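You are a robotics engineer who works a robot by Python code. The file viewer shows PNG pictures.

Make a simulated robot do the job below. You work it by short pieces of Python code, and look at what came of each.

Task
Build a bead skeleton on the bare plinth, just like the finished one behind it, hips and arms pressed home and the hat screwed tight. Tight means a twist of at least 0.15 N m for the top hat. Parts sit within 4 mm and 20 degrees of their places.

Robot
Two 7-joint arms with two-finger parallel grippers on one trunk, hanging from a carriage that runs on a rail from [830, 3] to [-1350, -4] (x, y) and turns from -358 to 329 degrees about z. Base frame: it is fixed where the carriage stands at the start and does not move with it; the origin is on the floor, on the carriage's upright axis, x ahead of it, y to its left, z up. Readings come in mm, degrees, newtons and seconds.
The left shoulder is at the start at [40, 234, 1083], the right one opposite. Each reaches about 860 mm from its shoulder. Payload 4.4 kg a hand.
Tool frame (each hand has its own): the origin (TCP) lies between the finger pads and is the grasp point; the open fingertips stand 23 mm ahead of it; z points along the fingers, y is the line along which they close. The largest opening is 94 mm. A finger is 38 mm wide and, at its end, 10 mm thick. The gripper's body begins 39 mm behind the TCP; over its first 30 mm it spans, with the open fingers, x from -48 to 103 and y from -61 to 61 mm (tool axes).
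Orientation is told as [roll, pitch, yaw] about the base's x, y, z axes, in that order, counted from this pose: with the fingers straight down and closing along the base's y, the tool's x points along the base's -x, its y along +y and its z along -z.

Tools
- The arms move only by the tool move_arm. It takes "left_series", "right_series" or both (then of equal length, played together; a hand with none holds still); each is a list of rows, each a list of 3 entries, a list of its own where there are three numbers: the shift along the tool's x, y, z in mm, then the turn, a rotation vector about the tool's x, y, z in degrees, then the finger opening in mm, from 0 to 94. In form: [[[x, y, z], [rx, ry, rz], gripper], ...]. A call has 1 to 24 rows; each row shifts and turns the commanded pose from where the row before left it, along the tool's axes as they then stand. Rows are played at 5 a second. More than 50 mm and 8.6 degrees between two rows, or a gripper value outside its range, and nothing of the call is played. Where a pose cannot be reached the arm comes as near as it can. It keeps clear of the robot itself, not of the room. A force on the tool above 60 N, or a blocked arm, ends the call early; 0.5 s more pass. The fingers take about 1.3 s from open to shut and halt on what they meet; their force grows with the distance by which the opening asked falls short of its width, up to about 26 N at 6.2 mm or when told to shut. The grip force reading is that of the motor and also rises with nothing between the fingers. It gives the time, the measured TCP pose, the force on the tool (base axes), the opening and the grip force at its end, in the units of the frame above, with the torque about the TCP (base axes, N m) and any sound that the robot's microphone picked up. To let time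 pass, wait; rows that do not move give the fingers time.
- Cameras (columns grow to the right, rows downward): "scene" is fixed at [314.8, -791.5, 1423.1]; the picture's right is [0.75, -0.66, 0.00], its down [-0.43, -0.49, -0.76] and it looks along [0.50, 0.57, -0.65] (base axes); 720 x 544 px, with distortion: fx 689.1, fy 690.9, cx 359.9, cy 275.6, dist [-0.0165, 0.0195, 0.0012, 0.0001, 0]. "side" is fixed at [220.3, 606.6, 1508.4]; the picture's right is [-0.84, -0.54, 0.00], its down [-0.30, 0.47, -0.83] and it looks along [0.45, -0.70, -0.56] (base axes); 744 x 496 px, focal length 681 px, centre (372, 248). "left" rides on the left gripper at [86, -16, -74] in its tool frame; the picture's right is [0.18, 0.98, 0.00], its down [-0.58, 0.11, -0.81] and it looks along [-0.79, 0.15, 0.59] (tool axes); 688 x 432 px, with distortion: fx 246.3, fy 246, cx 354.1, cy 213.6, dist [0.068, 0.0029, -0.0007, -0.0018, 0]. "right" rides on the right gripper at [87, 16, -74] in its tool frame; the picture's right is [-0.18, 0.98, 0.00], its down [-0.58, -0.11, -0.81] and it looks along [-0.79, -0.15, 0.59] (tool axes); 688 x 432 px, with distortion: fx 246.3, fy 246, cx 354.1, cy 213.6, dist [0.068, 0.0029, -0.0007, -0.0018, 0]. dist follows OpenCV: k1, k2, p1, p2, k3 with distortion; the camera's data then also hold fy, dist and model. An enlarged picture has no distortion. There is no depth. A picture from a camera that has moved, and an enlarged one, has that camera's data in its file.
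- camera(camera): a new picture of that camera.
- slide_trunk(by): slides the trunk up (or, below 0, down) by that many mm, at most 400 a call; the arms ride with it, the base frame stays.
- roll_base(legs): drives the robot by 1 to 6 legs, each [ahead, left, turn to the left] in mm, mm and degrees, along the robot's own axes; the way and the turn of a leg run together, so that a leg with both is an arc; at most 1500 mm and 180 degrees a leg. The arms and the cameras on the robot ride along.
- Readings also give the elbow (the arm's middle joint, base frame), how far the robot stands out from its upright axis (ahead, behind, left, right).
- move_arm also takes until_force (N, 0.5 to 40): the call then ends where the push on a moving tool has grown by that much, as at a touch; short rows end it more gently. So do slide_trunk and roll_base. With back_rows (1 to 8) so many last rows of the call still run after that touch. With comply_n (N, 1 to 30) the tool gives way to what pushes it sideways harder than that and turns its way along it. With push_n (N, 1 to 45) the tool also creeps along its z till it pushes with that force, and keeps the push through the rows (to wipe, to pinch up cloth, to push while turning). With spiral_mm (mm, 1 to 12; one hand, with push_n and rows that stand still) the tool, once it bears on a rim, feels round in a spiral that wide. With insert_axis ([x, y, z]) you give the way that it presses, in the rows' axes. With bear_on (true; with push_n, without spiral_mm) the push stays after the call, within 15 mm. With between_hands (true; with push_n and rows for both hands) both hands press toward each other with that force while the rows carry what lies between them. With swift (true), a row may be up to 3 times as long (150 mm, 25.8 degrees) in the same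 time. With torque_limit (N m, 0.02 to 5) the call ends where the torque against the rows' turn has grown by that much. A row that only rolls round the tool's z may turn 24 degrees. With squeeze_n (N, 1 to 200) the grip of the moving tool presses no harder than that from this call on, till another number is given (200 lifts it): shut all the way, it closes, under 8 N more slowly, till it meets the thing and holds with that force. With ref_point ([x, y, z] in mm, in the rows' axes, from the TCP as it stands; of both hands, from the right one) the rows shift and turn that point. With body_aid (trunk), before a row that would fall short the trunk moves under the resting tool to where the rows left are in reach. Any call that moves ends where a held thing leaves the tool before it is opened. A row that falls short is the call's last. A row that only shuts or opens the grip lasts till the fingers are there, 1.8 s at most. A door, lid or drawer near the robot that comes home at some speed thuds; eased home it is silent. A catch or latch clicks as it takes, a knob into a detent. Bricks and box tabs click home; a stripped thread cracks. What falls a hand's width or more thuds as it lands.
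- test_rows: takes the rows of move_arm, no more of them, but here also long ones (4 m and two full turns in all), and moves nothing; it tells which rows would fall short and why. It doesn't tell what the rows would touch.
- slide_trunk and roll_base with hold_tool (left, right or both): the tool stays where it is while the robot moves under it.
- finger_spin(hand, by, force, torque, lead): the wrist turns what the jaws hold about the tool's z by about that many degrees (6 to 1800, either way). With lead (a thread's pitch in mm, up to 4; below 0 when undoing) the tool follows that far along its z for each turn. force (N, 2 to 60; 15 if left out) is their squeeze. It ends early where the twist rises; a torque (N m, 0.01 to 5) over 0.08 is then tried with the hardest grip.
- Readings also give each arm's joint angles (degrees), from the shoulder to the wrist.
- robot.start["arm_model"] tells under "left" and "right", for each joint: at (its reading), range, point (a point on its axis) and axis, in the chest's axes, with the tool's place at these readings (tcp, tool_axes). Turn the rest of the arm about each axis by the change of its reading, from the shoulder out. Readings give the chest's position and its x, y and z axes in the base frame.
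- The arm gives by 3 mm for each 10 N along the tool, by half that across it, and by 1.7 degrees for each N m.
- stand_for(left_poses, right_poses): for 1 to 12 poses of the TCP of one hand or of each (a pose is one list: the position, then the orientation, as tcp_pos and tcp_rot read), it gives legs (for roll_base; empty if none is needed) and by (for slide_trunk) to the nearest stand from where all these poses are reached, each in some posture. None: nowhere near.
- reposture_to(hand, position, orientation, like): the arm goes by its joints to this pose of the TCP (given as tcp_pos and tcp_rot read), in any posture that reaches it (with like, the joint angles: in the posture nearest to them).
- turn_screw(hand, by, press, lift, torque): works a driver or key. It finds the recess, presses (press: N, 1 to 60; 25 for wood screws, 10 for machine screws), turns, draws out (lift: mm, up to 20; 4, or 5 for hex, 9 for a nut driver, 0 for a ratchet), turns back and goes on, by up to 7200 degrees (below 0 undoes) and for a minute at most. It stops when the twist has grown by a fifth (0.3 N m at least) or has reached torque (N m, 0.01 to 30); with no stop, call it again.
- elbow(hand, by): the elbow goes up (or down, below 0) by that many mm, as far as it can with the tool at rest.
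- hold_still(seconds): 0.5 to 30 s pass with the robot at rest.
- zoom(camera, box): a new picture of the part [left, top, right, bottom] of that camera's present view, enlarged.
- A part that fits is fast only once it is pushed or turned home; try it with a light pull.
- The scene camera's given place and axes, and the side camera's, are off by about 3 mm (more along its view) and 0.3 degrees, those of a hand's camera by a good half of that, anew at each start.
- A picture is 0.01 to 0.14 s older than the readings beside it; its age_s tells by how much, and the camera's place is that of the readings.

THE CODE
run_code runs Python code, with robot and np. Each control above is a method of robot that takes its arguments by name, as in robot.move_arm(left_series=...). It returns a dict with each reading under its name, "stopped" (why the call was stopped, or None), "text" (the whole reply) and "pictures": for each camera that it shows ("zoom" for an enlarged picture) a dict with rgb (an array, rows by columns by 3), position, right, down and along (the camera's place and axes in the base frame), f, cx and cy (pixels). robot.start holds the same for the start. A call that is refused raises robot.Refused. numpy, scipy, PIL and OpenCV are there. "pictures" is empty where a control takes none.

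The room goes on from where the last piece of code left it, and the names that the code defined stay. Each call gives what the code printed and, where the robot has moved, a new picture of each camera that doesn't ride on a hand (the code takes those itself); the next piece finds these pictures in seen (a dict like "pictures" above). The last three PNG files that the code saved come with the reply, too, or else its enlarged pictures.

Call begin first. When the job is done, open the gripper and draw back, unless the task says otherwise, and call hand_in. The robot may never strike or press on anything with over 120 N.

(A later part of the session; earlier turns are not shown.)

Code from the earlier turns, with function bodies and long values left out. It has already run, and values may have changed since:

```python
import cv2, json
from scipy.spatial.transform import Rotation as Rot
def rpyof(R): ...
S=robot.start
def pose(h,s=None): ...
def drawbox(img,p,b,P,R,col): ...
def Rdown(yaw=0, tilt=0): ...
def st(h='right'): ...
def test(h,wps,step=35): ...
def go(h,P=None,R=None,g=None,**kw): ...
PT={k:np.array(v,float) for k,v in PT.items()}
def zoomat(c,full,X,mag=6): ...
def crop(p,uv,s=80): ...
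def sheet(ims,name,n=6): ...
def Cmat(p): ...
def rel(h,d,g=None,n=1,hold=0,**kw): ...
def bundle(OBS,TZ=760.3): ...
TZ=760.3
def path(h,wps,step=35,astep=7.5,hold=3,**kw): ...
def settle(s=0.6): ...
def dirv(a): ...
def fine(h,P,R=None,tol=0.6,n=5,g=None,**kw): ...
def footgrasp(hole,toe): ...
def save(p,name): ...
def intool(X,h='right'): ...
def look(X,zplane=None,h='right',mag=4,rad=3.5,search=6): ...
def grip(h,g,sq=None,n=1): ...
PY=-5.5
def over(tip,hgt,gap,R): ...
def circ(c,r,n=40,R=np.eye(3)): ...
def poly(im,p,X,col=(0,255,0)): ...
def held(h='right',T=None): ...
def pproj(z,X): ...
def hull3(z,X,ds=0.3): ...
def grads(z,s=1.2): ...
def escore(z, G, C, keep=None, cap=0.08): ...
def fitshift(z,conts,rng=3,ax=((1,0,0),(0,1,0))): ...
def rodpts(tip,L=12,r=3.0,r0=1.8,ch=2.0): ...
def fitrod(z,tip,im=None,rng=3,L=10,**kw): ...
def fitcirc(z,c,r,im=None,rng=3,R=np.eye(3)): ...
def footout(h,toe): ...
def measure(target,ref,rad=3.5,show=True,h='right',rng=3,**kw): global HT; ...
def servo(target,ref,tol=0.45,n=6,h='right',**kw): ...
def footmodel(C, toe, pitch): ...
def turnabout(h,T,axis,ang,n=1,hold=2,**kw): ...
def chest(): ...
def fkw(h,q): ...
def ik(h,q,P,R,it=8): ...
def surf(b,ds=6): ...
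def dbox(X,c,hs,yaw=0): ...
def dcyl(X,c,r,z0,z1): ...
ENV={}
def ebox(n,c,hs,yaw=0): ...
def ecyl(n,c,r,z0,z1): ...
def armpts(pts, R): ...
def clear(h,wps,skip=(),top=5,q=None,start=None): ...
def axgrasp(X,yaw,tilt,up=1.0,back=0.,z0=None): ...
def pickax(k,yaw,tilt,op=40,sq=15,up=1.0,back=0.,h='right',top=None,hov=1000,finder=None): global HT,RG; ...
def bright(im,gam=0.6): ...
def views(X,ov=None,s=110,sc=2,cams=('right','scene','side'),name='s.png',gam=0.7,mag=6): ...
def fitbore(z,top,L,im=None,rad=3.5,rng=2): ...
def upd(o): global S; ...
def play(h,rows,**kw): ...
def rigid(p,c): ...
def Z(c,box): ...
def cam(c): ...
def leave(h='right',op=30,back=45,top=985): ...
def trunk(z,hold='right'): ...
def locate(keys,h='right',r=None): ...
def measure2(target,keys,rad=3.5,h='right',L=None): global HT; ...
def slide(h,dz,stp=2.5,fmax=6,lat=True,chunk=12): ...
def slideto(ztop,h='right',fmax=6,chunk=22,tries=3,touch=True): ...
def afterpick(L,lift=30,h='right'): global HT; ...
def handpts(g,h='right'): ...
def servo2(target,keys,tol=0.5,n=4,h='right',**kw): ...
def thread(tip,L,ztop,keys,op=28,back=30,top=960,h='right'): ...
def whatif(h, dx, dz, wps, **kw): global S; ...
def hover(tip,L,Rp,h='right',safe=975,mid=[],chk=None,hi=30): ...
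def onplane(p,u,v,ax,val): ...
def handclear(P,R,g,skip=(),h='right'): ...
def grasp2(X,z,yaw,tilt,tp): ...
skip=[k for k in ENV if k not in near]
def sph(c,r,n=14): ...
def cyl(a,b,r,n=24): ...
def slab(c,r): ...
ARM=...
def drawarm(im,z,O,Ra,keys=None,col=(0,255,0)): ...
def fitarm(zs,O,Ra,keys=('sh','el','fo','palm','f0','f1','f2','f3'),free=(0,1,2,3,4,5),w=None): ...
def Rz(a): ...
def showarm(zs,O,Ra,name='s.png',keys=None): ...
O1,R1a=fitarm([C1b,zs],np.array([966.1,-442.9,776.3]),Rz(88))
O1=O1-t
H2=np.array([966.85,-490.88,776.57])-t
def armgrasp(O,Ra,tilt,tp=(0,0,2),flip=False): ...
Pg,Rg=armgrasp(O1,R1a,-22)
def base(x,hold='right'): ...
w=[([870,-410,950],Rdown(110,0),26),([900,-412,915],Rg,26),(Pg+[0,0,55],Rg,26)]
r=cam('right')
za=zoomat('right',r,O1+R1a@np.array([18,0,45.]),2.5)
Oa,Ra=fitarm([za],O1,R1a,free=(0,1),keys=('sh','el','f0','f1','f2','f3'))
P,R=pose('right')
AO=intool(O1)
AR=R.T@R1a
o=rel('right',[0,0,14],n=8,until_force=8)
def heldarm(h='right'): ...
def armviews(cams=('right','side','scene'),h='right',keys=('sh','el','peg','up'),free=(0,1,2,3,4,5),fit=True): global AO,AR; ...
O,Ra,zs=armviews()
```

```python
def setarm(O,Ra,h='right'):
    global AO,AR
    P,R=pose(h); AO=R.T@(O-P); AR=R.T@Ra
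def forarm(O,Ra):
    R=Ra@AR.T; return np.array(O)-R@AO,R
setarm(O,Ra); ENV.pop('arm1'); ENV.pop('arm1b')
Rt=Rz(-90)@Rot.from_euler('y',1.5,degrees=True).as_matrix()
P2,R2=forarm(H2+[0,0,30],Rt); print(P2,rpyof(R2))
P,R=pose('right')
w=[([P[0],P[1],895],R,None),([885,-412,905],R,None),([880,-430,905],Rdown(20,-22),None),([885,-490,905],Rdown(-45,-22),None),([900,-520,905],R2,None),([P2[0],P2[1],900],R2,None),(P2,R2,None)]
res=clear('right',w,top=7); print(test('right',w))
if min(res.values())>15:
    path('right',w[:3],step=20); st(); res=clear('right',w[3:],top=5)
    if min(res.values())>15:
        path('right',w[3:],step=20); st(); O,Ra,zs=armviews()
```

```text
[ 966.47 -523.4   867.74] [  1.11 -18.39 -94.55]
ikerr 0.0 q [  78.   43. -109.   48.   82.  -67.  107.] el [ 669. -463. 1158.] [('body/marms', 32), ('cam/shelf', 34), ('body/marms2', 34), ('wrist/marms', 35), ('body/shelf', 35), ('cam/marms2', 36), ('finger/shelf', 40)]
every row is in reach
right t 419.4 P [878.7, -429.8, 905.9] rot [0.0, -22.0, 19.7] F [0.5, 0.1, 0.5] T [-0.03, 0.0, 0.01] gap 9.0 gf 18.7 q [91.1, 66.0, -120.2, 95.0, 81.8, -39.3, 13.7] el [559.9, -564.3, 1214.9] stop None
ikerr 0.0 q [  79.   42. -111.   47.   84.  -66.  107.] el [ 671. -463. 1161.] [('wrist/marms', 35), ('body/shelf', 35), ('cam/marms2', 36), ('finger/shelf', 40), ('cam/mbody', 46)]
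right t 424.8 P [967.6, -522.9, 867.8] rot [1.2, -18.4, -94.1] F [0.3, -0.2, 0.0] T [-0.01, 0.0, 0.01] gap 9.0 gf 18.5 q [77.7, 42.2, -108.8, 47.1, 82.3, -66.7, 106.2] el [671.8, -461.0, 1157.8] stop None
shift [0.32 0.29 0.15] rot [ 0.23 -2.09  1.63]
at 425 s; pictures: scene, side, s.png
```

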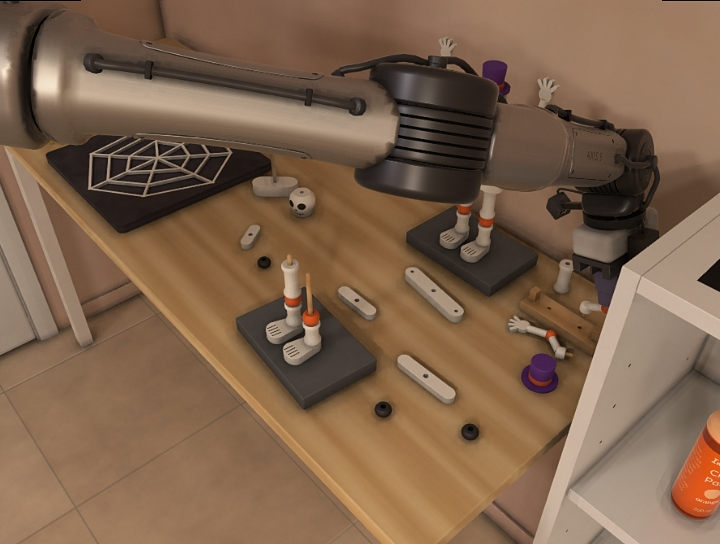

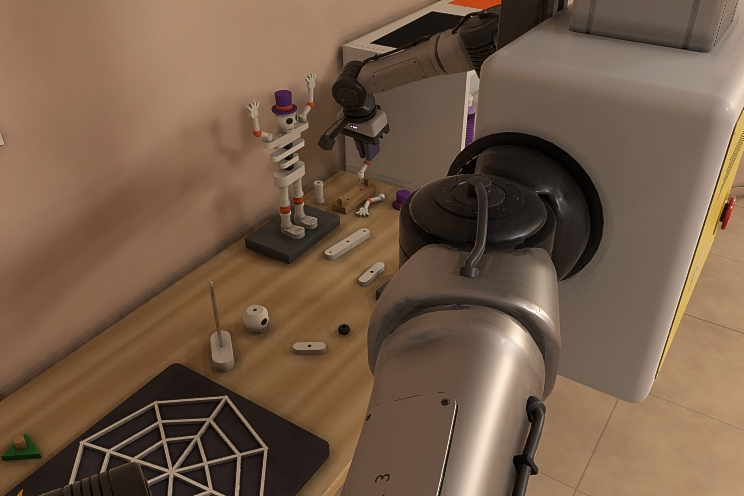

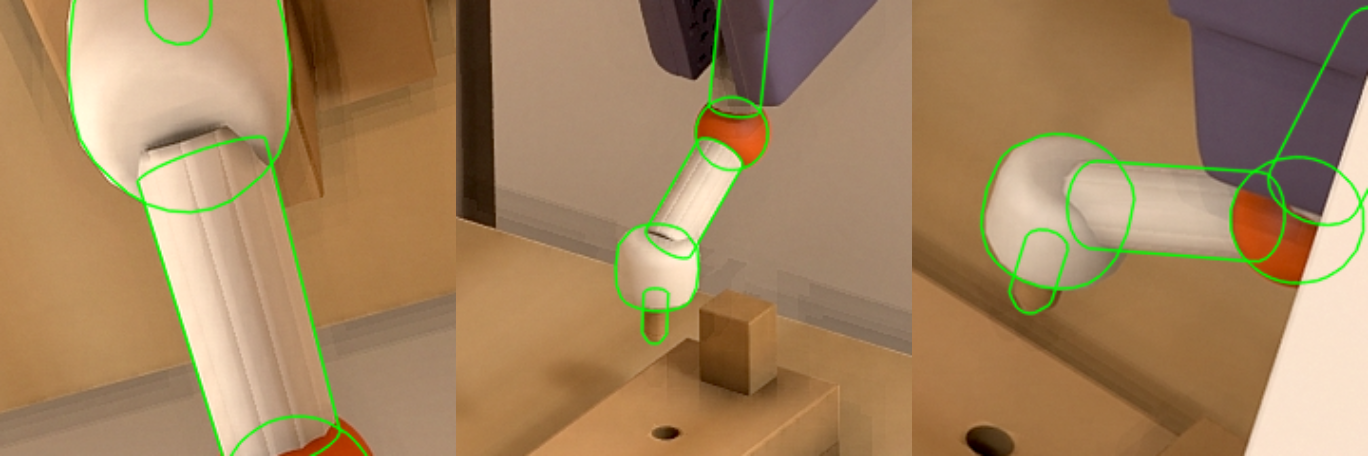

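```python
def fit3(zs,conts,rng=2.4):
    # conts: per picture list of (contour, keep, weight); common 3D shift
    Gs=[grads(z) for z in zs]; best=np.zeros(3)
    for rr,stp in((rng,0.4),(0.4,0.1)):
        a=np.arange(-rr,rr+1e-6,stp); D=best+np.stack(np.meshgrid(a,a,a),-1).reshape(-1,3)
        sc=sum(escore(z,G,C[None]+D[:,None],k)*w for z,G,cs in zip(zs,Gs,conts) for C,k,w in cs); best=D[np.argmax(sc)]
    return best
def pegerr(H,cams=('side','scene'),h='right',hr=2.8,hole=True,keys=('sh','peg')):
    O,Ra=heldarm(h); zs=[zoomat(c,cam(c),(O+H)/2,6 if c in('side','scene') else 4) for c in cams]; conts=[]
    for z in zs:
        Cs=hull3(z,ARM['sh']@Ra.T+O,0.4); Cp=hull3(z,ARM['peg']@Ra.T+O,0.2); pu=pproj(z,Cs).astype(np.float32)
        kp=np.array([cv2.pointPolygonTest(pu,(float(a),float(b)),False)<0 for a,b in pproj(z,Cp)])
        cs=[(Cs,None,1.)]+([(Cp,kp,.7)] if kp.sum()>8 and 'peg' in keys else []); conts.append(cs)
    d=fit3(zs,conts,3.2); Hh=np.array(H,float)
    if hole: Hh=Hh+fit3(zs,[[(circ(H,hr,61)[:-1],None,1)] for z in zs],1.6)
    tip=O+d+Ra@np.array([0,0,-10.]); ims=[]
    for z in zs:
        q=dict(z); s=70; uv=pproj(z,(O+H)/2); u0,v0=int(round(uv[0]))-s,int(round(uv[1]))-s; sc=3.4 if z['cam'] in('side','scene') else 3.4
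        im=cv2.resize(bright(crop(z,uv,s),.9),None,fx=sc,fy=sc,interpolation=cv2.INTER_CUBIC); q['f']=z['f']*sc; q['cx']=(z['cx']-u0+.5)*sc-.5; q['cy']=(z['cy']-v0+.5)*sc-.5
        drawarm(im,q,O+d,Ra,('sh','peg')); poly(im,q,circ(Hh,hr),(255,0,0)); ims.append(im)
    sheet(ims,'s.png',3); print('arm off',d,'hole off',Hh-H,'ERR',Hh-tip); return Hh-tip,Hh
setarm(O,Rot.from_matrix([Ra,heldarm()[1]]).mean().as_matrix())
e,H2b=pegerr(H2)
rel('right',[e[0],e[1],e[2]+4],n=4,hold=3)
for i in range(4):
    e,_=pegerr(H2b,hole=False)
    if np.linalg.norm(e[:2])<0.45: break
    rel('right',[.7*e[0],.7*e[1],0],hold=3)
st()
```

```text
arm off [ 0.2 -0.6  0.1] hole off [ 0.   0.  -0.2] ERR [ -1.66  -0.47 -20.51]
arm off [ 0.4  0.7 -0.7] hole off [0. 0. 0.] ERR [ 0.04 -0.87 -2.41]
arm off [ 0.4  0.7 -0.7] hole off [0. 0. 0.] ERR [ 0.04 -0.77 -2.61]
arm off [ 0.7  0.8 -0.2] hole off [0. 0. 0.] ERR [ 0.04  0.63 -2.51]
arm off [ 0.7  0.7 -0.1] hole off [0. 0. 0.] ERR [ 0.04  0.63 -2.61]
right t 429.9 P [966.7, -524.5, 850.6] rot [1.2, -18.4, -94.1] F [0.0, 0.5, -0.5] T [-0.02, -0.01, -0.02] gap 9.0 gf 17.8 q [75.5, 40.9, -108.1, 44.3, 82.4, -65.2, 105.3] el [671.7, -455.1, 1146.8] stop None
at 430 s; pictures: scene, side, s.png
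```

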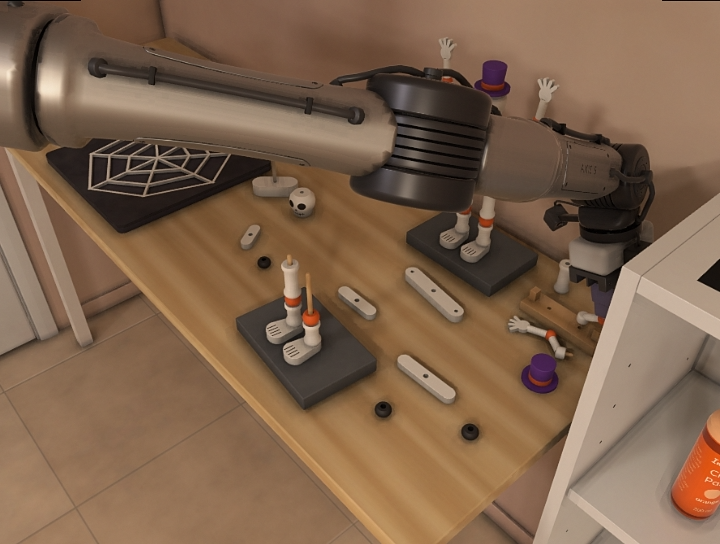

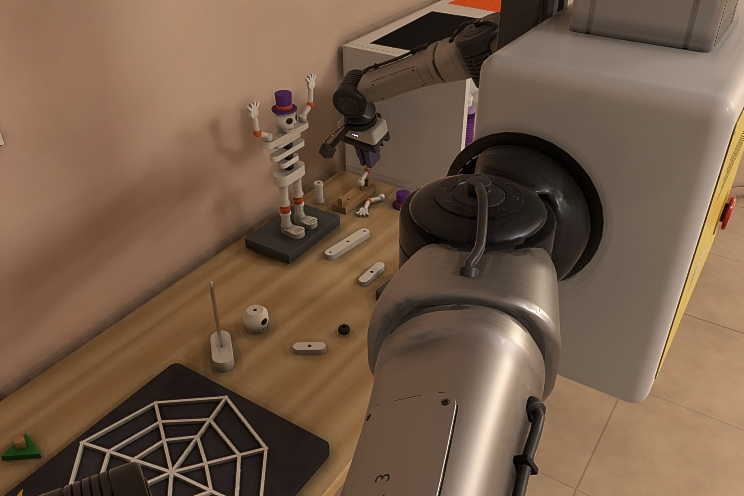

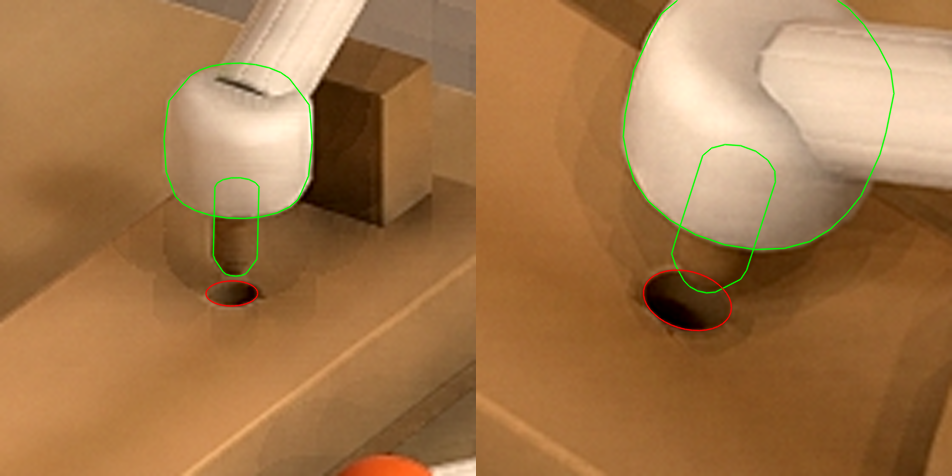

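```python
o=rel('right',[0,0,-15],n=13,until_force=4); settle(); st()
e,_=pegerr(H2b,hole=False,keys=('sh',))
```

```text
STOPPED stopped in row 11 (right hand): 
right t 433.3 P [967.3, -524.1, 840.1] rot [1.2, -18.4, -94.1] F [0.4, 0.2, 1.3] T [0.0, 0.0, 0.01] gap 9.0 gf 18.0 q [74.2, 39.9, -107.6, 42.4, 82.5, -64.4, 104.5] el [676.5, -448.6, 1137.6] stop None
arm off [-1.1  0.3  0.1] hole off [0. 0. 0.] ERR [-0.06 -0.17  7.19]
at 433 s; pictures: scene, side, s.png
```

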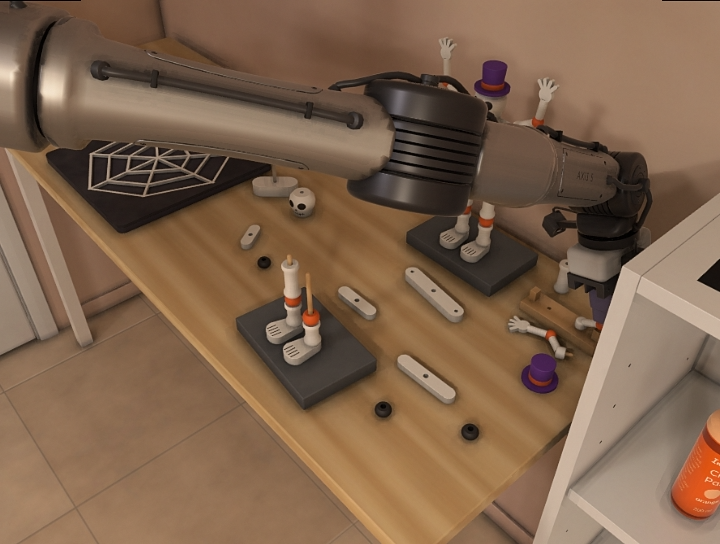

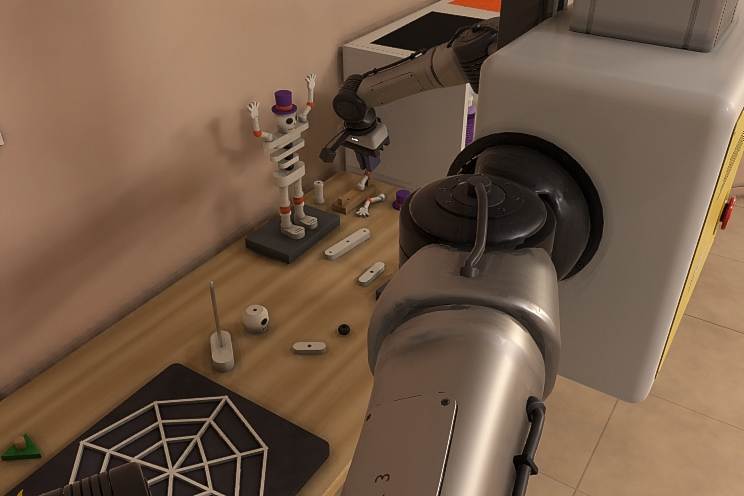

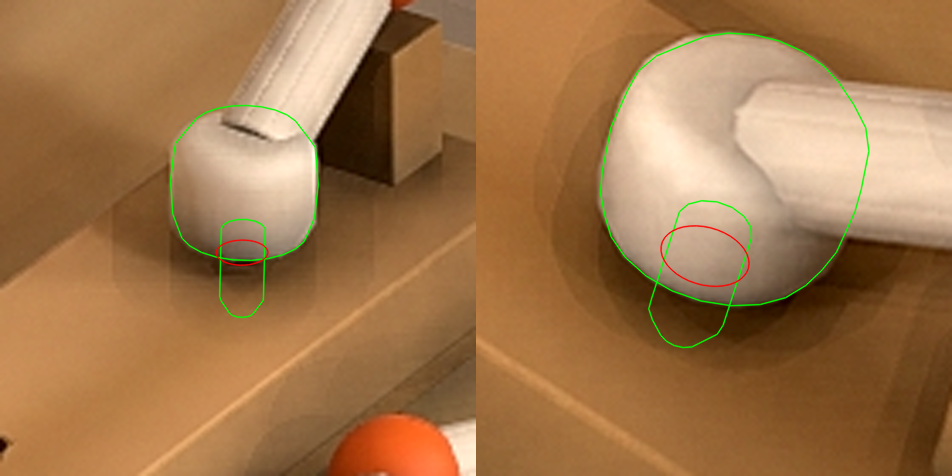

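```python
o=rel('right',[0,0,-3.5],n=5,until_force=4); settle(); st()
e,_=pegerr(H2b,hole=False,keys=('sh',))
grip('right',26,None,3); P,R=pose('right'); O,Ra=heldarm()
go('right',P+[0,0,58],step=8); st()
zs=[zoomat('side',cam('side'),O+[0,-18,40],6),zoomat('right',cam('right'),O+[0,-25,50],2)]
O2a,R2a=fitarm(zs[:1],np.array([*H2b[:2],777.5]),Ra,free=(2,3,4,5)); print(O2a,Rot.from_matrix(R2a).as_euler('xyz',degrees=True)); showarm(zs,O2a,R2a,'s2.png')
```

```text
STOPPED stopped in row 3 (right hand): t
right t 435.1 P [967.3, -524.2, 840.1] rot [1.2, -18.4, -94.1] F [0.0, -0.3, -0.1] T [0.03, 0.0, 0.04] gap 9.0 gf 18.8 q [74.1, 39.9, -107.5, 42.3, 82.5, -64.5, 104.5] el [676.5, -448.6, 1137.6] stop None
arm off [-1.1  0.4  0.2] hole off [0. 0. 0.] ERR [-0.06 -0.17  7.09]
pos err [ 1.9 -0.1 -1.2]
right t 438.5 P [965.4, -524.1, 899.3] rot [1.2, -18.4, -94.1] F [0.6, 1.0, 0.1] T [-0.02, 0.0, -0.02] gap 26.0 gf 0.0 q [80.2, 45.0, -106.6, 51.9, 80.1, -70.5, 107.3] el [661.1, -476.9, 1174.6] stop None
[ 967.22 -491.23  779.55] [  1.04   2.25 -88.22]
at 439 s; pictures: scene, side, s.png, s2.png
```

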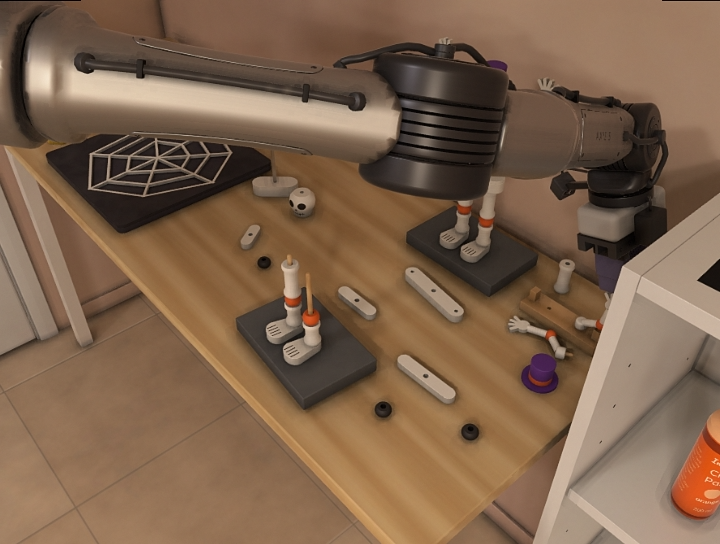

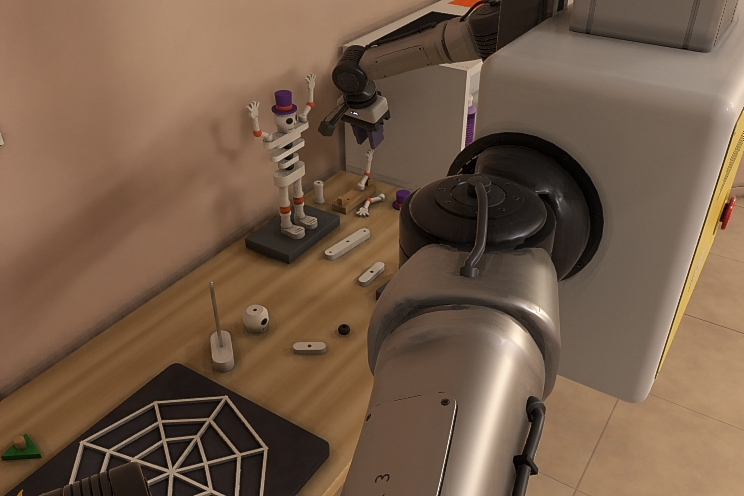

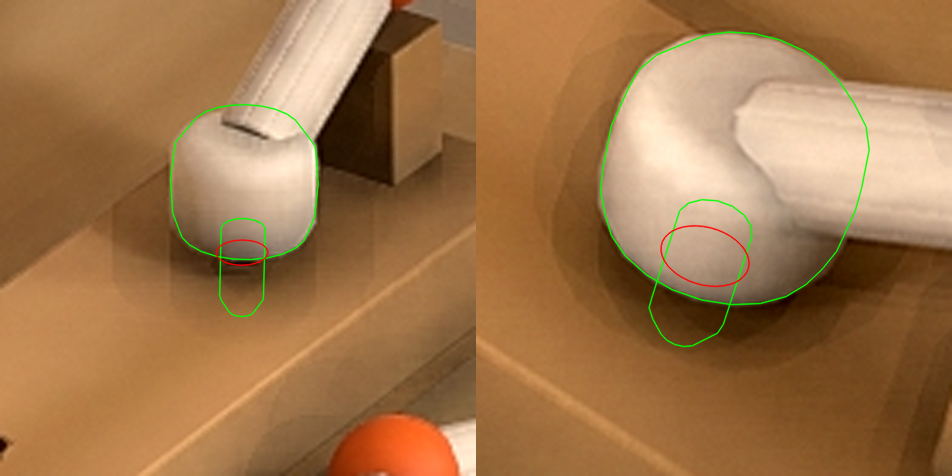

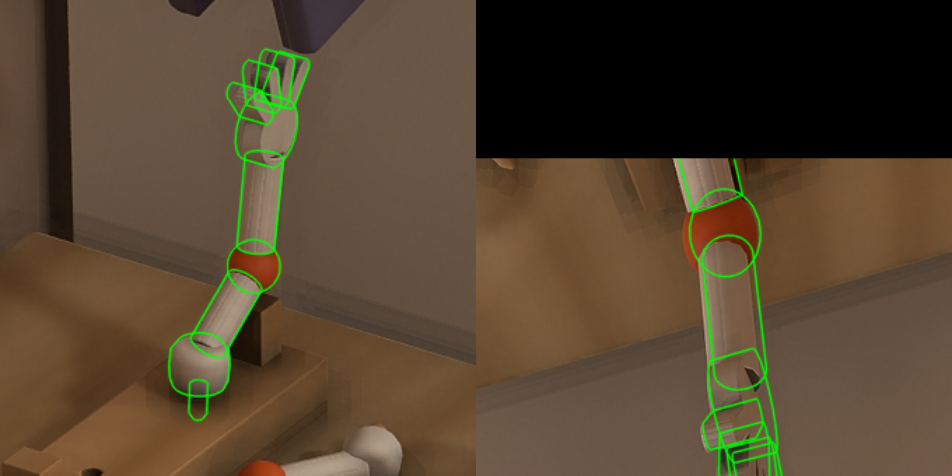

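```python
ebox('arm1',[967,-523,830],[7,18,37]); ebox('arm1b',[967,-503,792],[9,21,15])
zs=zoomat('side',cam('side'),[967,-430,785],6); zc=zoomat('scene',cam('scene'),[967,-430,785],6)
ims=[]
for z in(zs,zc):
    im=z['rgb'].copy(); drawbox(im,z,([-5,5],[-5,5],[776.3,792]),np.array([967,-414.,0]),np.eye(3),(0,255,0)); ims.append(cv2.resize(crop({'rgb':im},pproj(z,np.array([967,-414.,785])),80),None,fx=3,fy=3))
sheet(ims,'s.png')
ebox('rackb2',[967,-414,TZ+24],[5.5,5.5,8.5]); out=[]
for yaw in range(130,231,10):
    for tl in (35,40,45,50):
        for up in (0.5,):
            P,R=axgrasp(PT['thigh2'],yaw,tl,up); out.append((*min(handclear(P,R,34,skip),handclear(P+[0,0,62],R,34,skip)),yaw,tl,up))
out.sort(key=lambda x:-x[0])
for o in out[:10]: print(o)
```

```text
(9.5, 'body/rackb2', 180, 45, 0.5)
(8.9, 'cam/wall', 180, 40, 0.5)
(8.6, 'body/rackb2', 170, 45, 0.5)
(7.6, 'body/arm1b', 190, 45, 0.5)
(6.1, 'body/rackb2', 180, 50, 0.5)
(5.9, 'body/rackb2', 170, 50, 0.5)
(5.7, 'wrist/marms2', 170, 40, 0.5)
(4.0, 'wrist/mbody', 160, 50, 0.5)
(4.0, 'cam/wall', 190, 40, 0.5)
(3.6, 'body/arm1b', 190, 50, 0.5)
at 439 s; pictures: s.png
```

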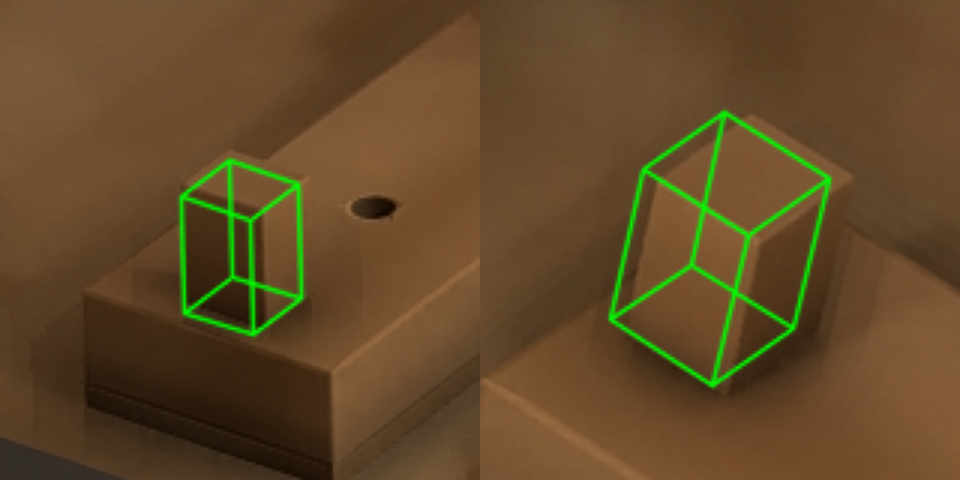

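```python
P,R=pose('right')
w=[([885,-505,910],R,None),([875,-470,920],Rdown(0,-15),34),([840,-420,950],Rdown(90,0),34),([840,-420,950],Rdown(180,30),34)]
res=clear('right',w); print(test('right',w))
if min(res.values())>15: path('right',w,step=25); st()
Pg,Rg=axgrasp(PT['thigh2'],180,43,1.5)
w=[([900,-425,875],Rg,34),([Pg[0],Pg[1],860],Rg,34)]
for dx,dz in((0,0),(0,-60),(0,-100),(-30,-100)): whatif('right',dx,dz,w+[(Pg,Rg,34)],skip=('thigh2','table'),top=6)
```

```text
ikerr 0.3 q [  96.   74. -121.  112.   54.  -45. -124.] el [ 513. -584. 1229.] [('finger/arm1', 7), ('cam/marms2', 32), ('wrist/marms', 38), ('body/shelf', 39), ('cam/mbody', 40)]
every row is in reach
ikerr 0.2 q [ 33.  23.  -9.  54.  30. -44. 171.] el [ 597. -371.  958.] [('body/rackb2', 4), ('finger/arm1', 5), ('cam/wall', 13), ('body/arm1b', 14), ('body/rack', 19), ('cam/marms', 20)]
ikerr 0.9 q [ 32.  22.  -2.  65.  25. -55. 171.] el [ 594. -368.  894.] [('body/rackb2', 4), ('finger/arm1', 5), ('elbow/rodR', 9), ('cam/wall', 13), ('body/arm1b', 14), ('elbow/legR', 17)]
ikerr 1.9 q [ 33.  21.   1.  70.  24. -62. 171.] el [ 599. -366.  857.] [('elbow/plinth', -8), ('elbow/table', -8), ('elbow/legR', -6), ('elbow/rodR', 0), ('body/rackb2', 4), ('finger/arm1', 5)]
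ikerr 1.2 q [ 39.  21.  -3.  61.  25. -58. 171.] el [ 596. -366.  880.] [('body/rackb2', 4), ('finger/arm1', 5), ('elbow/rodR', 6), ('elbow/table', 7), ('elbow/legR', 9), ('elbow/plinth', 9)]
at 439 s; pictures: scene, side
```

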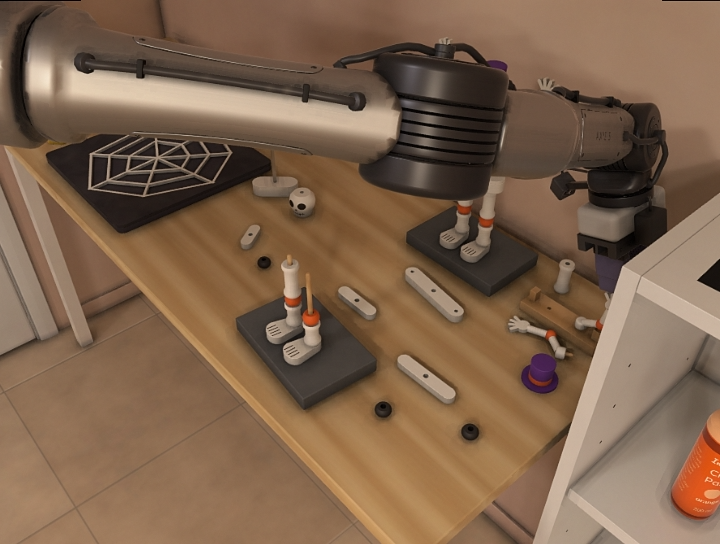

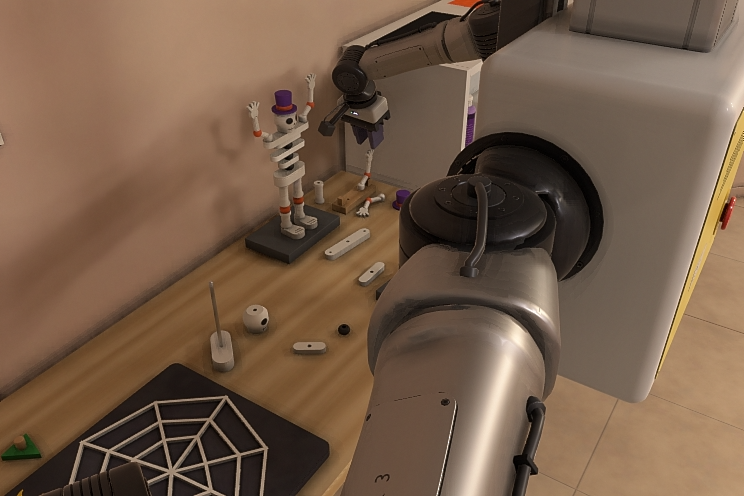

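```python
go('right',P+[0,0,14],step=8); P,R=pose('right')
w=[([885,-505,920],R,None),([875,-470,925],Rdown(0,-15),34),([840,-420,950],Rdown(90,0),34),([840,-420,950],Rdown(180,30),34)]
res=clear('right',w); print(test('right',w))
if min(res.values())>15: path('right',w,step=25); st()
Pg,Rg=axgrasp(PT['thigh2'],180,41,2)
w=[([900,-425,875],Rg,34),([Pg[0],Pg[1],860],Rg,34)]
for dx,dz in((0,0),(0,-50),(0,-90),(-30,-90)): whatif('right',dx,dz,w+[(Pg,Rg,34)],skip=('thigh2','table'),top=6)
```

```text
pos err [-2.   1.3  0.8]
ikerr 0.3 q [  95.   74. -121.  112.   54.  -45. -124.] el [ 513. -584. 1228.] [('finger/arm1', 19), ('cam/marms2', 24), ('body/shelf', 38), ('wrist/marms', 38), ('cam/marms', 38)]
every row is in reach
right t 449.2 P [839.3, -418.8, 951.1] rot [0.2, 29.8, -179.9] F [-0.4, 0.6, 1.1] T [0.0, 0.01, -0.01] gap 33.9 gf 0.1 q [92.8, 74.0, -118.4, 112.1, 53.7, -45.7, -124.4] el [514.5, -583.9, 1227.4] stop None
ikerr 0.0 q [  73.   37. -125.   52.   59.  -10. -121.] el [ 677. -438. 1129.] [('body/rackb2', 6), ('cam/wall', 8), ('body/arm1b', 15), ('body/thigh2', 20), ('body/rack', 22), ('finger/rackb2', 22)]
ikerr 0.0 q [  78.   43. -120.   62.   58.  -17. -125.] el [ 663. -468. 1108.] [('body/rackb2', 6), ('cam/wall', 8), ('body/arm1b', 15), ('body/thigh2', 20), ('body/rack', 22), ('finger/rackb2', 22)]
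ikerr 0.0 q [  81.   47. -117.   68.   60.  -22. -128.] el [ 653. -485. 1089.] [('body/rackb2', 6), ('cam/wall', 8), ('body/arm1b', 15), ('body/thigh2', 20), ('body/rack', 22), ('finger/rackb2', 22)]
ikerr 0.0 q [  80.   42. -117.   58.   74.  -20. -142.] el [ 643. -460. 1080.] [('body/rackb2', 6), ('cam/wall', 8), ('body/arm1b', 15), ('body/thigh2', 20), ('body/rack', 22), ('finger/rackb2', 22)]
at 449 s; pictures: scene, side
```

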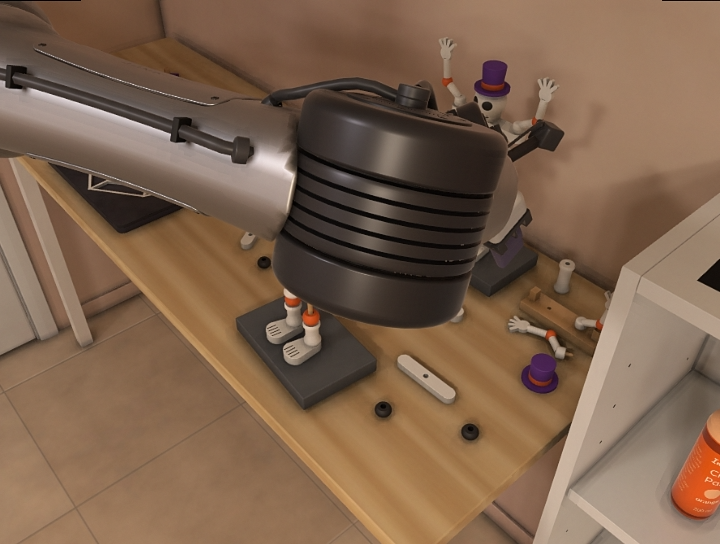

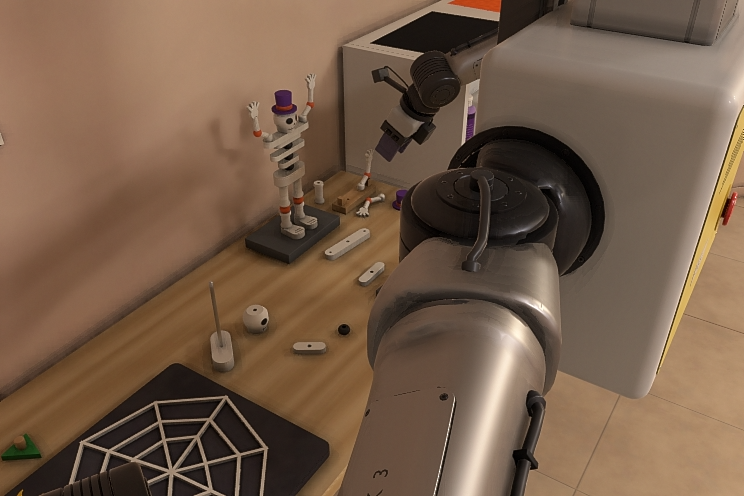

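```python
trunk(1150)
Pg,Rg=axgrasp(PT['thigh2'],180,42,2)
w=[([900,-422,880],Rg,34),([Pg[0]-25,Pg[1],858],Rg,34)]
res=clear('right',w+[([Pg[0],Pg[1],858],Rg,34),(Pg,Rg,34)],skip=('thigh2','table'),top=6)
path('right',w,step=15); st()
go('right',[Pg[0],Pg[1],858],Rg,step=4,until_force=4); settle(); st()
r=cam('right'); X,s=fitcirc(zoomat('right',r,PT['thigh2'],4),PT['thigh2'],3.5); print(X-PT['thigh2'],s); save(r,'r.png')
res=clear('right',[(Pg,Rg,34)],skip=('thigh2','table'),top=6)
save(zoomat('scene',cam('scene'),[1010,-430,850],3),'z.png')
```

```text
chest [339.4, 1.4, 1151.1]
ikerr 0.0 q [  81.   47. -117.   67.   56.  -21. -125.] el [ 653. -484. 1091.] [('body/rackb2', 5), ('cam/wall', 11), ('body/arm1b', 15), ('body/thigh2', 21), ('body/rack', 21), ('finger/rackb2', 21)]
right t 455.4 P [1002.8, -419.0, 858.8] rot [0.2, 41.8, -180.0] F [-0.3, 0.2, 0.1] T [-0.03, -0.03, -0.03] gap 33.9 gf 0.0 q [89.9, 54.5, -118.0, 82.0, 55.9, -29.1, -124.9] el [623.7, -520.2, 1130.6] stop None
right t 457.9 P [1028.6, -420.2, 857.6] rot [-0.6, 42.2, 179.7] F [0.3, -0.1, 0.3] T [-0.04, 0.01, 0.0] gap 33.9 gf 0.0 q [89.5, 50.8, -118.4, 75.2, 62.5, -26.5, -130.3] el [641.4, -506.0, 1127.1] stop None
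[-0.3  0.3  0. ] 0.5216428062191373
ikerr 0.0 q [  82.   47. -118.   69.   57.  -21. -125.] el [ 652. -488. 1089.] [('body/rackb2', 5), ('cam/wall', 10), ('body/arm1b', 15), ('body/thigh2', 21), ('body/rack', 21), ('finger/rackb2', 21)]
at 458 s; pictures: scene, side, r.png, z.png
```

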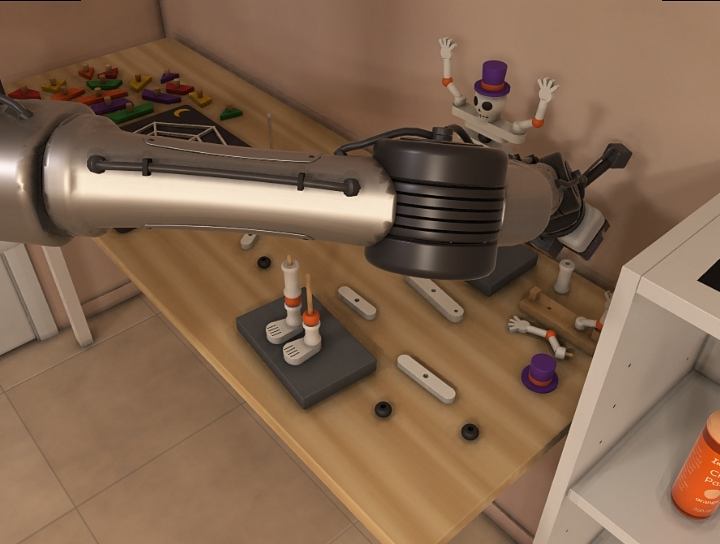

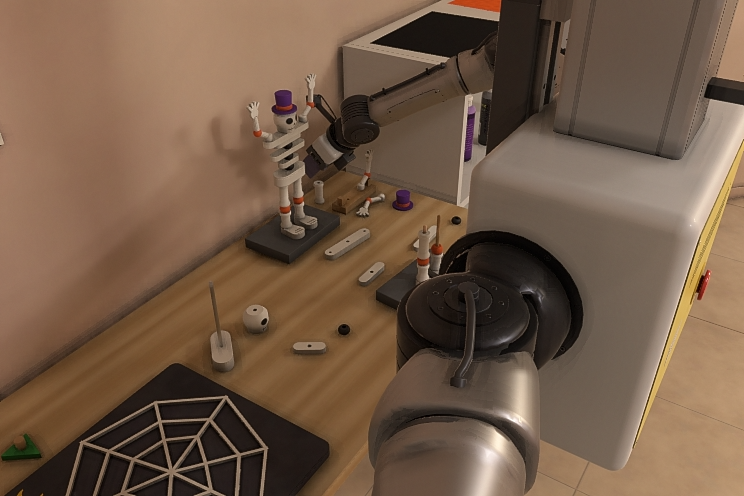

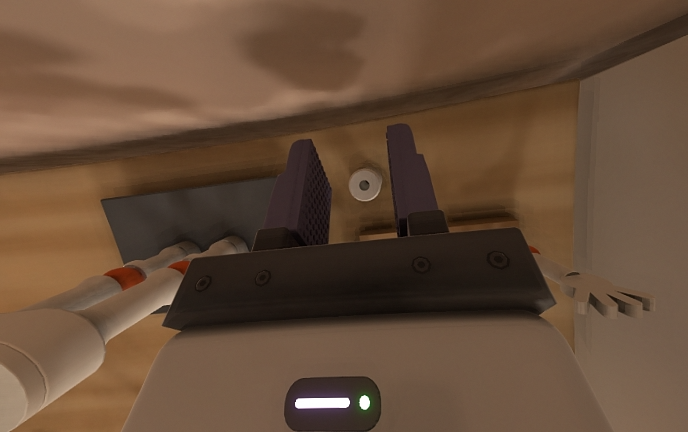

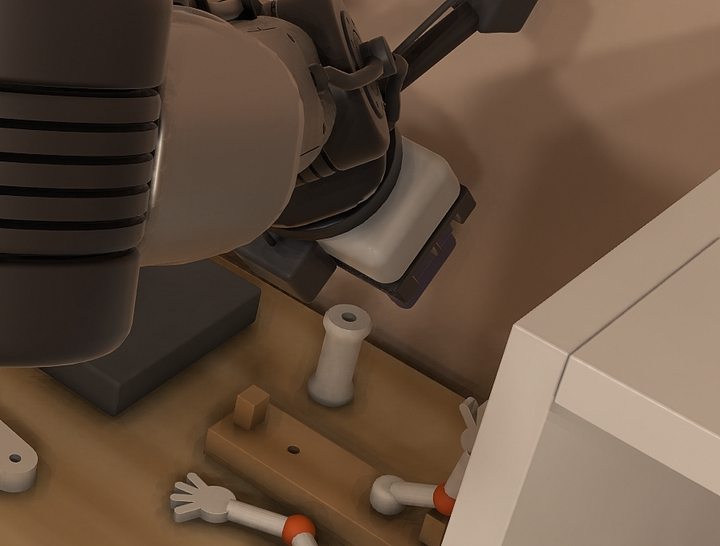

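```python
go('right',Pg+[0,0,10],Rg,step=4,until_force=4); settle(); st()
X,s=fitcirc(zoomat('right',cam('right'),PT['thigh2'],4),PT['thigh2'],3.5); print(X-PT['thigh2'],s)
Pg2,_=axgrasp((X+PT['thigh2'])/2,180,42,2)
go('right',Pg2,Rg,step=1.5,until_force=3); settle(); st()
grip('right',0,15,3); st()
z=zoomat('right',cam('right'),X,5); im=bright(z['rgb']); t_,b_,s=fitbore(z,X,48,im); HT=intool(t_); print(HT); save(im,'b0.png'); ENV.pop('thigh2')
afterpick(48,lift=62)
```

```text
right t 461.8 P [1028.9, -420.3, 803.1] rot [0.2, 42.2, -179.8] F [-0.1, 1.0, -0.1] T [0.02, -0.04, 0.02] gap 33.9 gf 0.0 q [82.6, 47.9, -117.3, 69.6, 57.2, -22.2, -126.3] el [647.6, -489.9, 1093.5] stop None
[-0.2  0.4  0. ] 0.32207197694429457
right t 464.3 P [1027.8, -418.6, 791.8] rot [0.2, 42.2, -179.8] F [-0.2, 0.1, 0.4] T [-0.01, 0.0, -0.03] gap 33.9 gf 0.0 q [81.0, 47.4, -116.8, 68.7, 55.6, -21.5, -125.0] el [652.1, -488.4, 1085.8] stop None
right t 466.5 P [1027.8, -418.6, 791.9] rot [0.2, 42.2, -179.8] F [0.8, -0.4, 0.8] T [0.0, -0.03, 0.02] gap 19.3 gf 15.3 q [81.0, 47.4, -116.8, 68.7, 55.6, -21.5, -125.0] el [652.1, -488.4, 1085.8] stop None
[ 11.93   0.1  -11.4 ]
pos err [1.1 1.8 2.7]
shift [-0.05  0.    0.  ] bore [  0.   0. -48.] (np.float64(0.26499413744034267), 0)
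at 469 s; pictures: scene, side, b0.png, b.png
```

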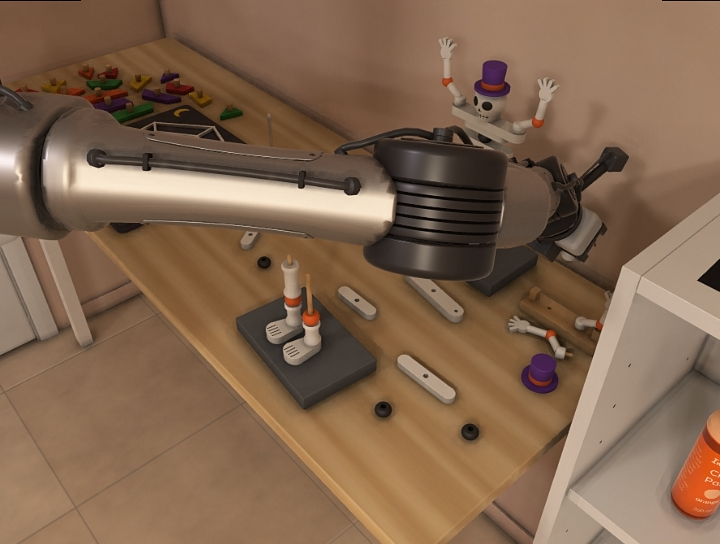

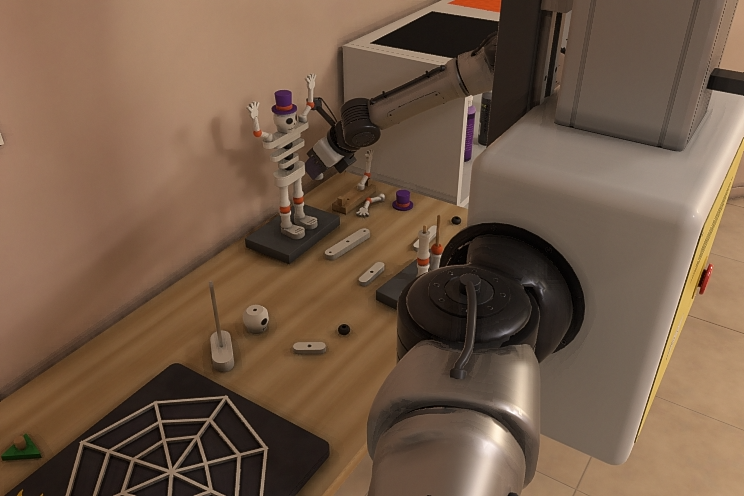

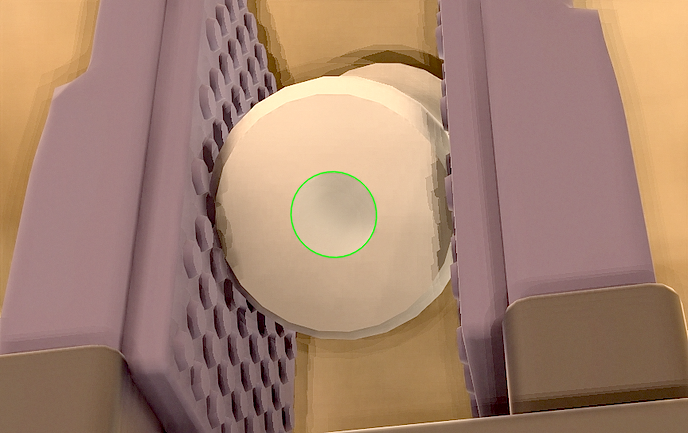

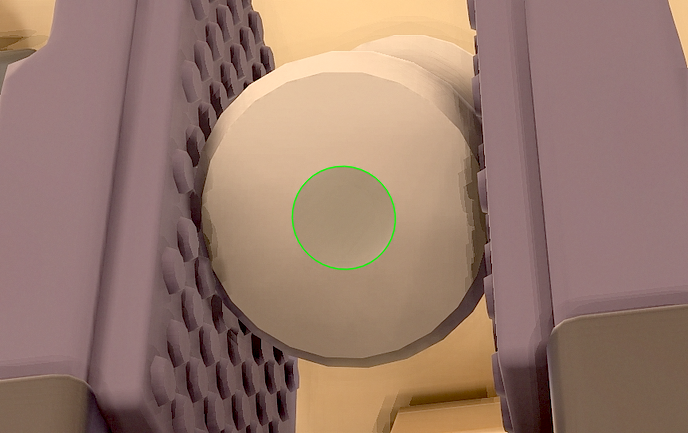

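```python
P,R=pose('right')
w=[([900,-422,880],R,None),([850,-420,960],R,None)]; clear('right',w); path('right',w,step=15)
trunk(1270); base(262); st()
Rp42=Rdown(180+PY,42)
hover(PT['rodR'],48,Rp42,chk=56,safe=975)
z=zoomat('right',cam('right'),held(),4); im=bright(z['rgb']); poly(im,z,circ(held()-[0,0,45],11),(255,0,0)); poly(im,z,circ(held()-[0,0,3],11)); save(im,'b.png')
e=servo2(PT['rodR'],['ribM','ribL','ribS'],L=48)
```

```text
ikerr 0.0 q [ 100.   80. -113.  119.   50.  -48. -124.] el [ 477. -597. 1155.] [('cam/wall', 28), ('body/mbody', 33), ('body/arm1', 36), ('finger/rackb2', 40), ('wrist/marms', 42)]
pos err [-0.8 -2.  -3.2]
chest [340.9, 0.8, 1269.2]
chest [261.9, 0.6, 1270.0] None
right t 478.8 P [851.6, -417.3, 963.2] rot [0.2, 42.2, -179.8] F [-0.1, 0.5, -0.5] T [-0.01, -0.02, -0.02] gap 19.3 gf 15.4 q [86.5, 63.6, -116.4, 96.9, 38.6, -33.1, -111.7] el [496.6, -554.2, 1244.0] stop None
ikerr 0.2 q [  67.   61. -117.  126.    2.  -65.  -74.] el [ 486. -548. 1177.] [('finger/legL', 7), ('finger/legR', 8), ('body/rodR', 20), ('body/rodL', 20), ('body/legL', 25)]
every row is in reach
pos err [ 1.72  0.08 -1.59]
pos err [-0.58  0.58  3.11]
right t 482.7 P [672.0, -292.8, 939.9] rot [0.0, 42.1, 174.8] F [-0.7, 0.0, 0.0] T [0.02, -0.02, 0.01] gap 19.3 gf 15.3 q [72.8, 65.6, -114.9, 133.3, 8.9, -68.2, -79.7] el [472.3, -560.8, 1206.1] stop None
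  locate [-1.03 -0.56 -1.37] [('ribM', 0.16), ('ribL', 0.11), ('ribS', 0.05)]
hole shift [0. 0.] 0.29 ERR [ -1.58   0.01 -50.26]
  locate [-0.93 -0.55 -1.27] [('ribM', 0.16), ('ribL', 0.09), ('ribS', 0.06)]
hole shift [0. 0.] 0.29 ERR [ -1.08  -0.19 -50.26]
  locate [-0.34  0.03 -1.28] [('ribM', 0.13), ('ribL', 0.12), ('ribS', 0.04)]
hole shift [0. 0.] 0.29 ERR [ -0.5    0.   -50.37]
at 485 s; pictures: scene, side, b.png, z.png
```

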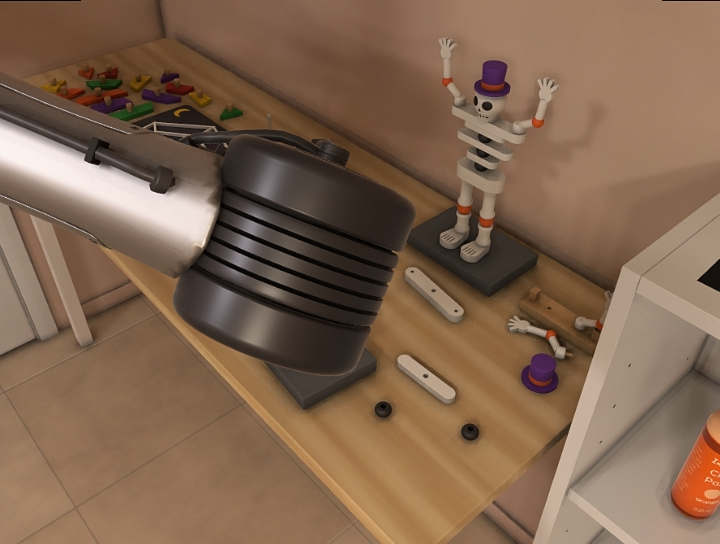

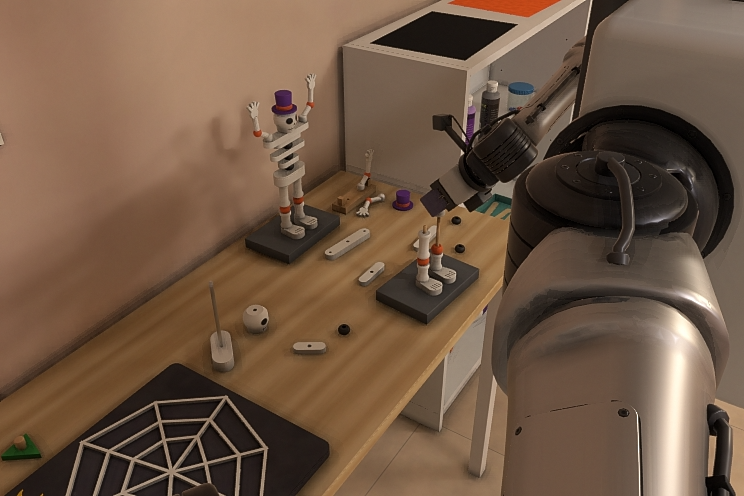

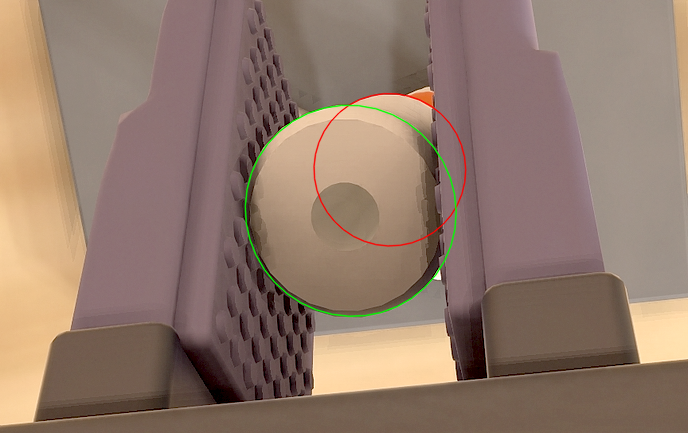

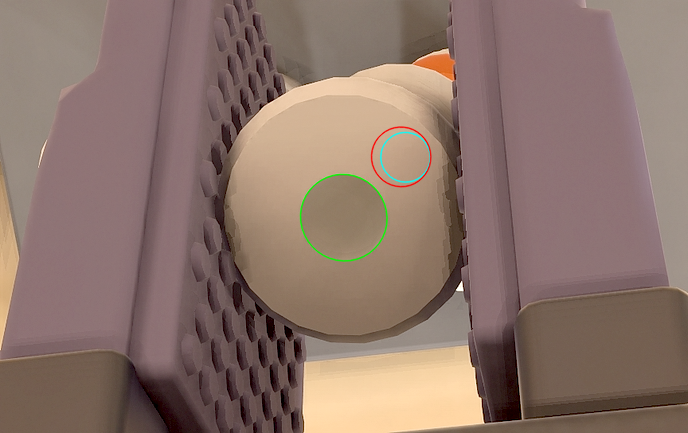

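```python
rel('right',[-0.3,0,0],hold=1)
ok=slide('right',12,stp=1.3,fmax=6,chunk=12)
if ok: ok=slideto(892.5)
if ok: leave(op=26,back=32,top=975)
print(ok)
ecyl('legR',PT['rodR'],11,782,893)
if ok:
    path('right',[([740,-130,1010],Rdown(150,35),60)]); st()
    V=views([675,-272,850],cams=('scene','side'),s=230,sc=1.4,mag=5,gam=.9)
```

```text
[ 672.9 -292.5  945.5] [-0.4 -1.2  0.5] [-0.05, -0.05, 0.02] 
[ 673.7 -293.   925. ] [-0.3, -2.4, 1.0] [-0.01, 0.01, 0.04] 
[ 672.3 -293.6  902.2] [0.0, 0.6, -0.1] [-0.03, 0.0, 0.0] 
[ 672.6 -294.3  897.9] [0.7, -0.2, 0.4] [0.0, -0.04, -0.03] 
STOPPED stopped in row 7 (right hand): t
[ 673.  -294.5  892.5] [-0.4, 0.0, 0.8] [0.01, 0.02, -0.01] STOP
pos err [ 0.4 -2.1  0.7]
True
right t 503.1 P [739.9, -130.5, 1009.9] rot [0.2, 35.1, 150.2] F [0.1, -0.3, 0.3] T [-0.01, 0.05, -0.03] gap 59.4 gf 0.0 q [78.1, 32.3, -98.7, 119.9, 43.2, -100.0, -60.9] el [628.9, -406.8, 1194.6] stop None
at 503 s; pictures: scene, side, s.png
```

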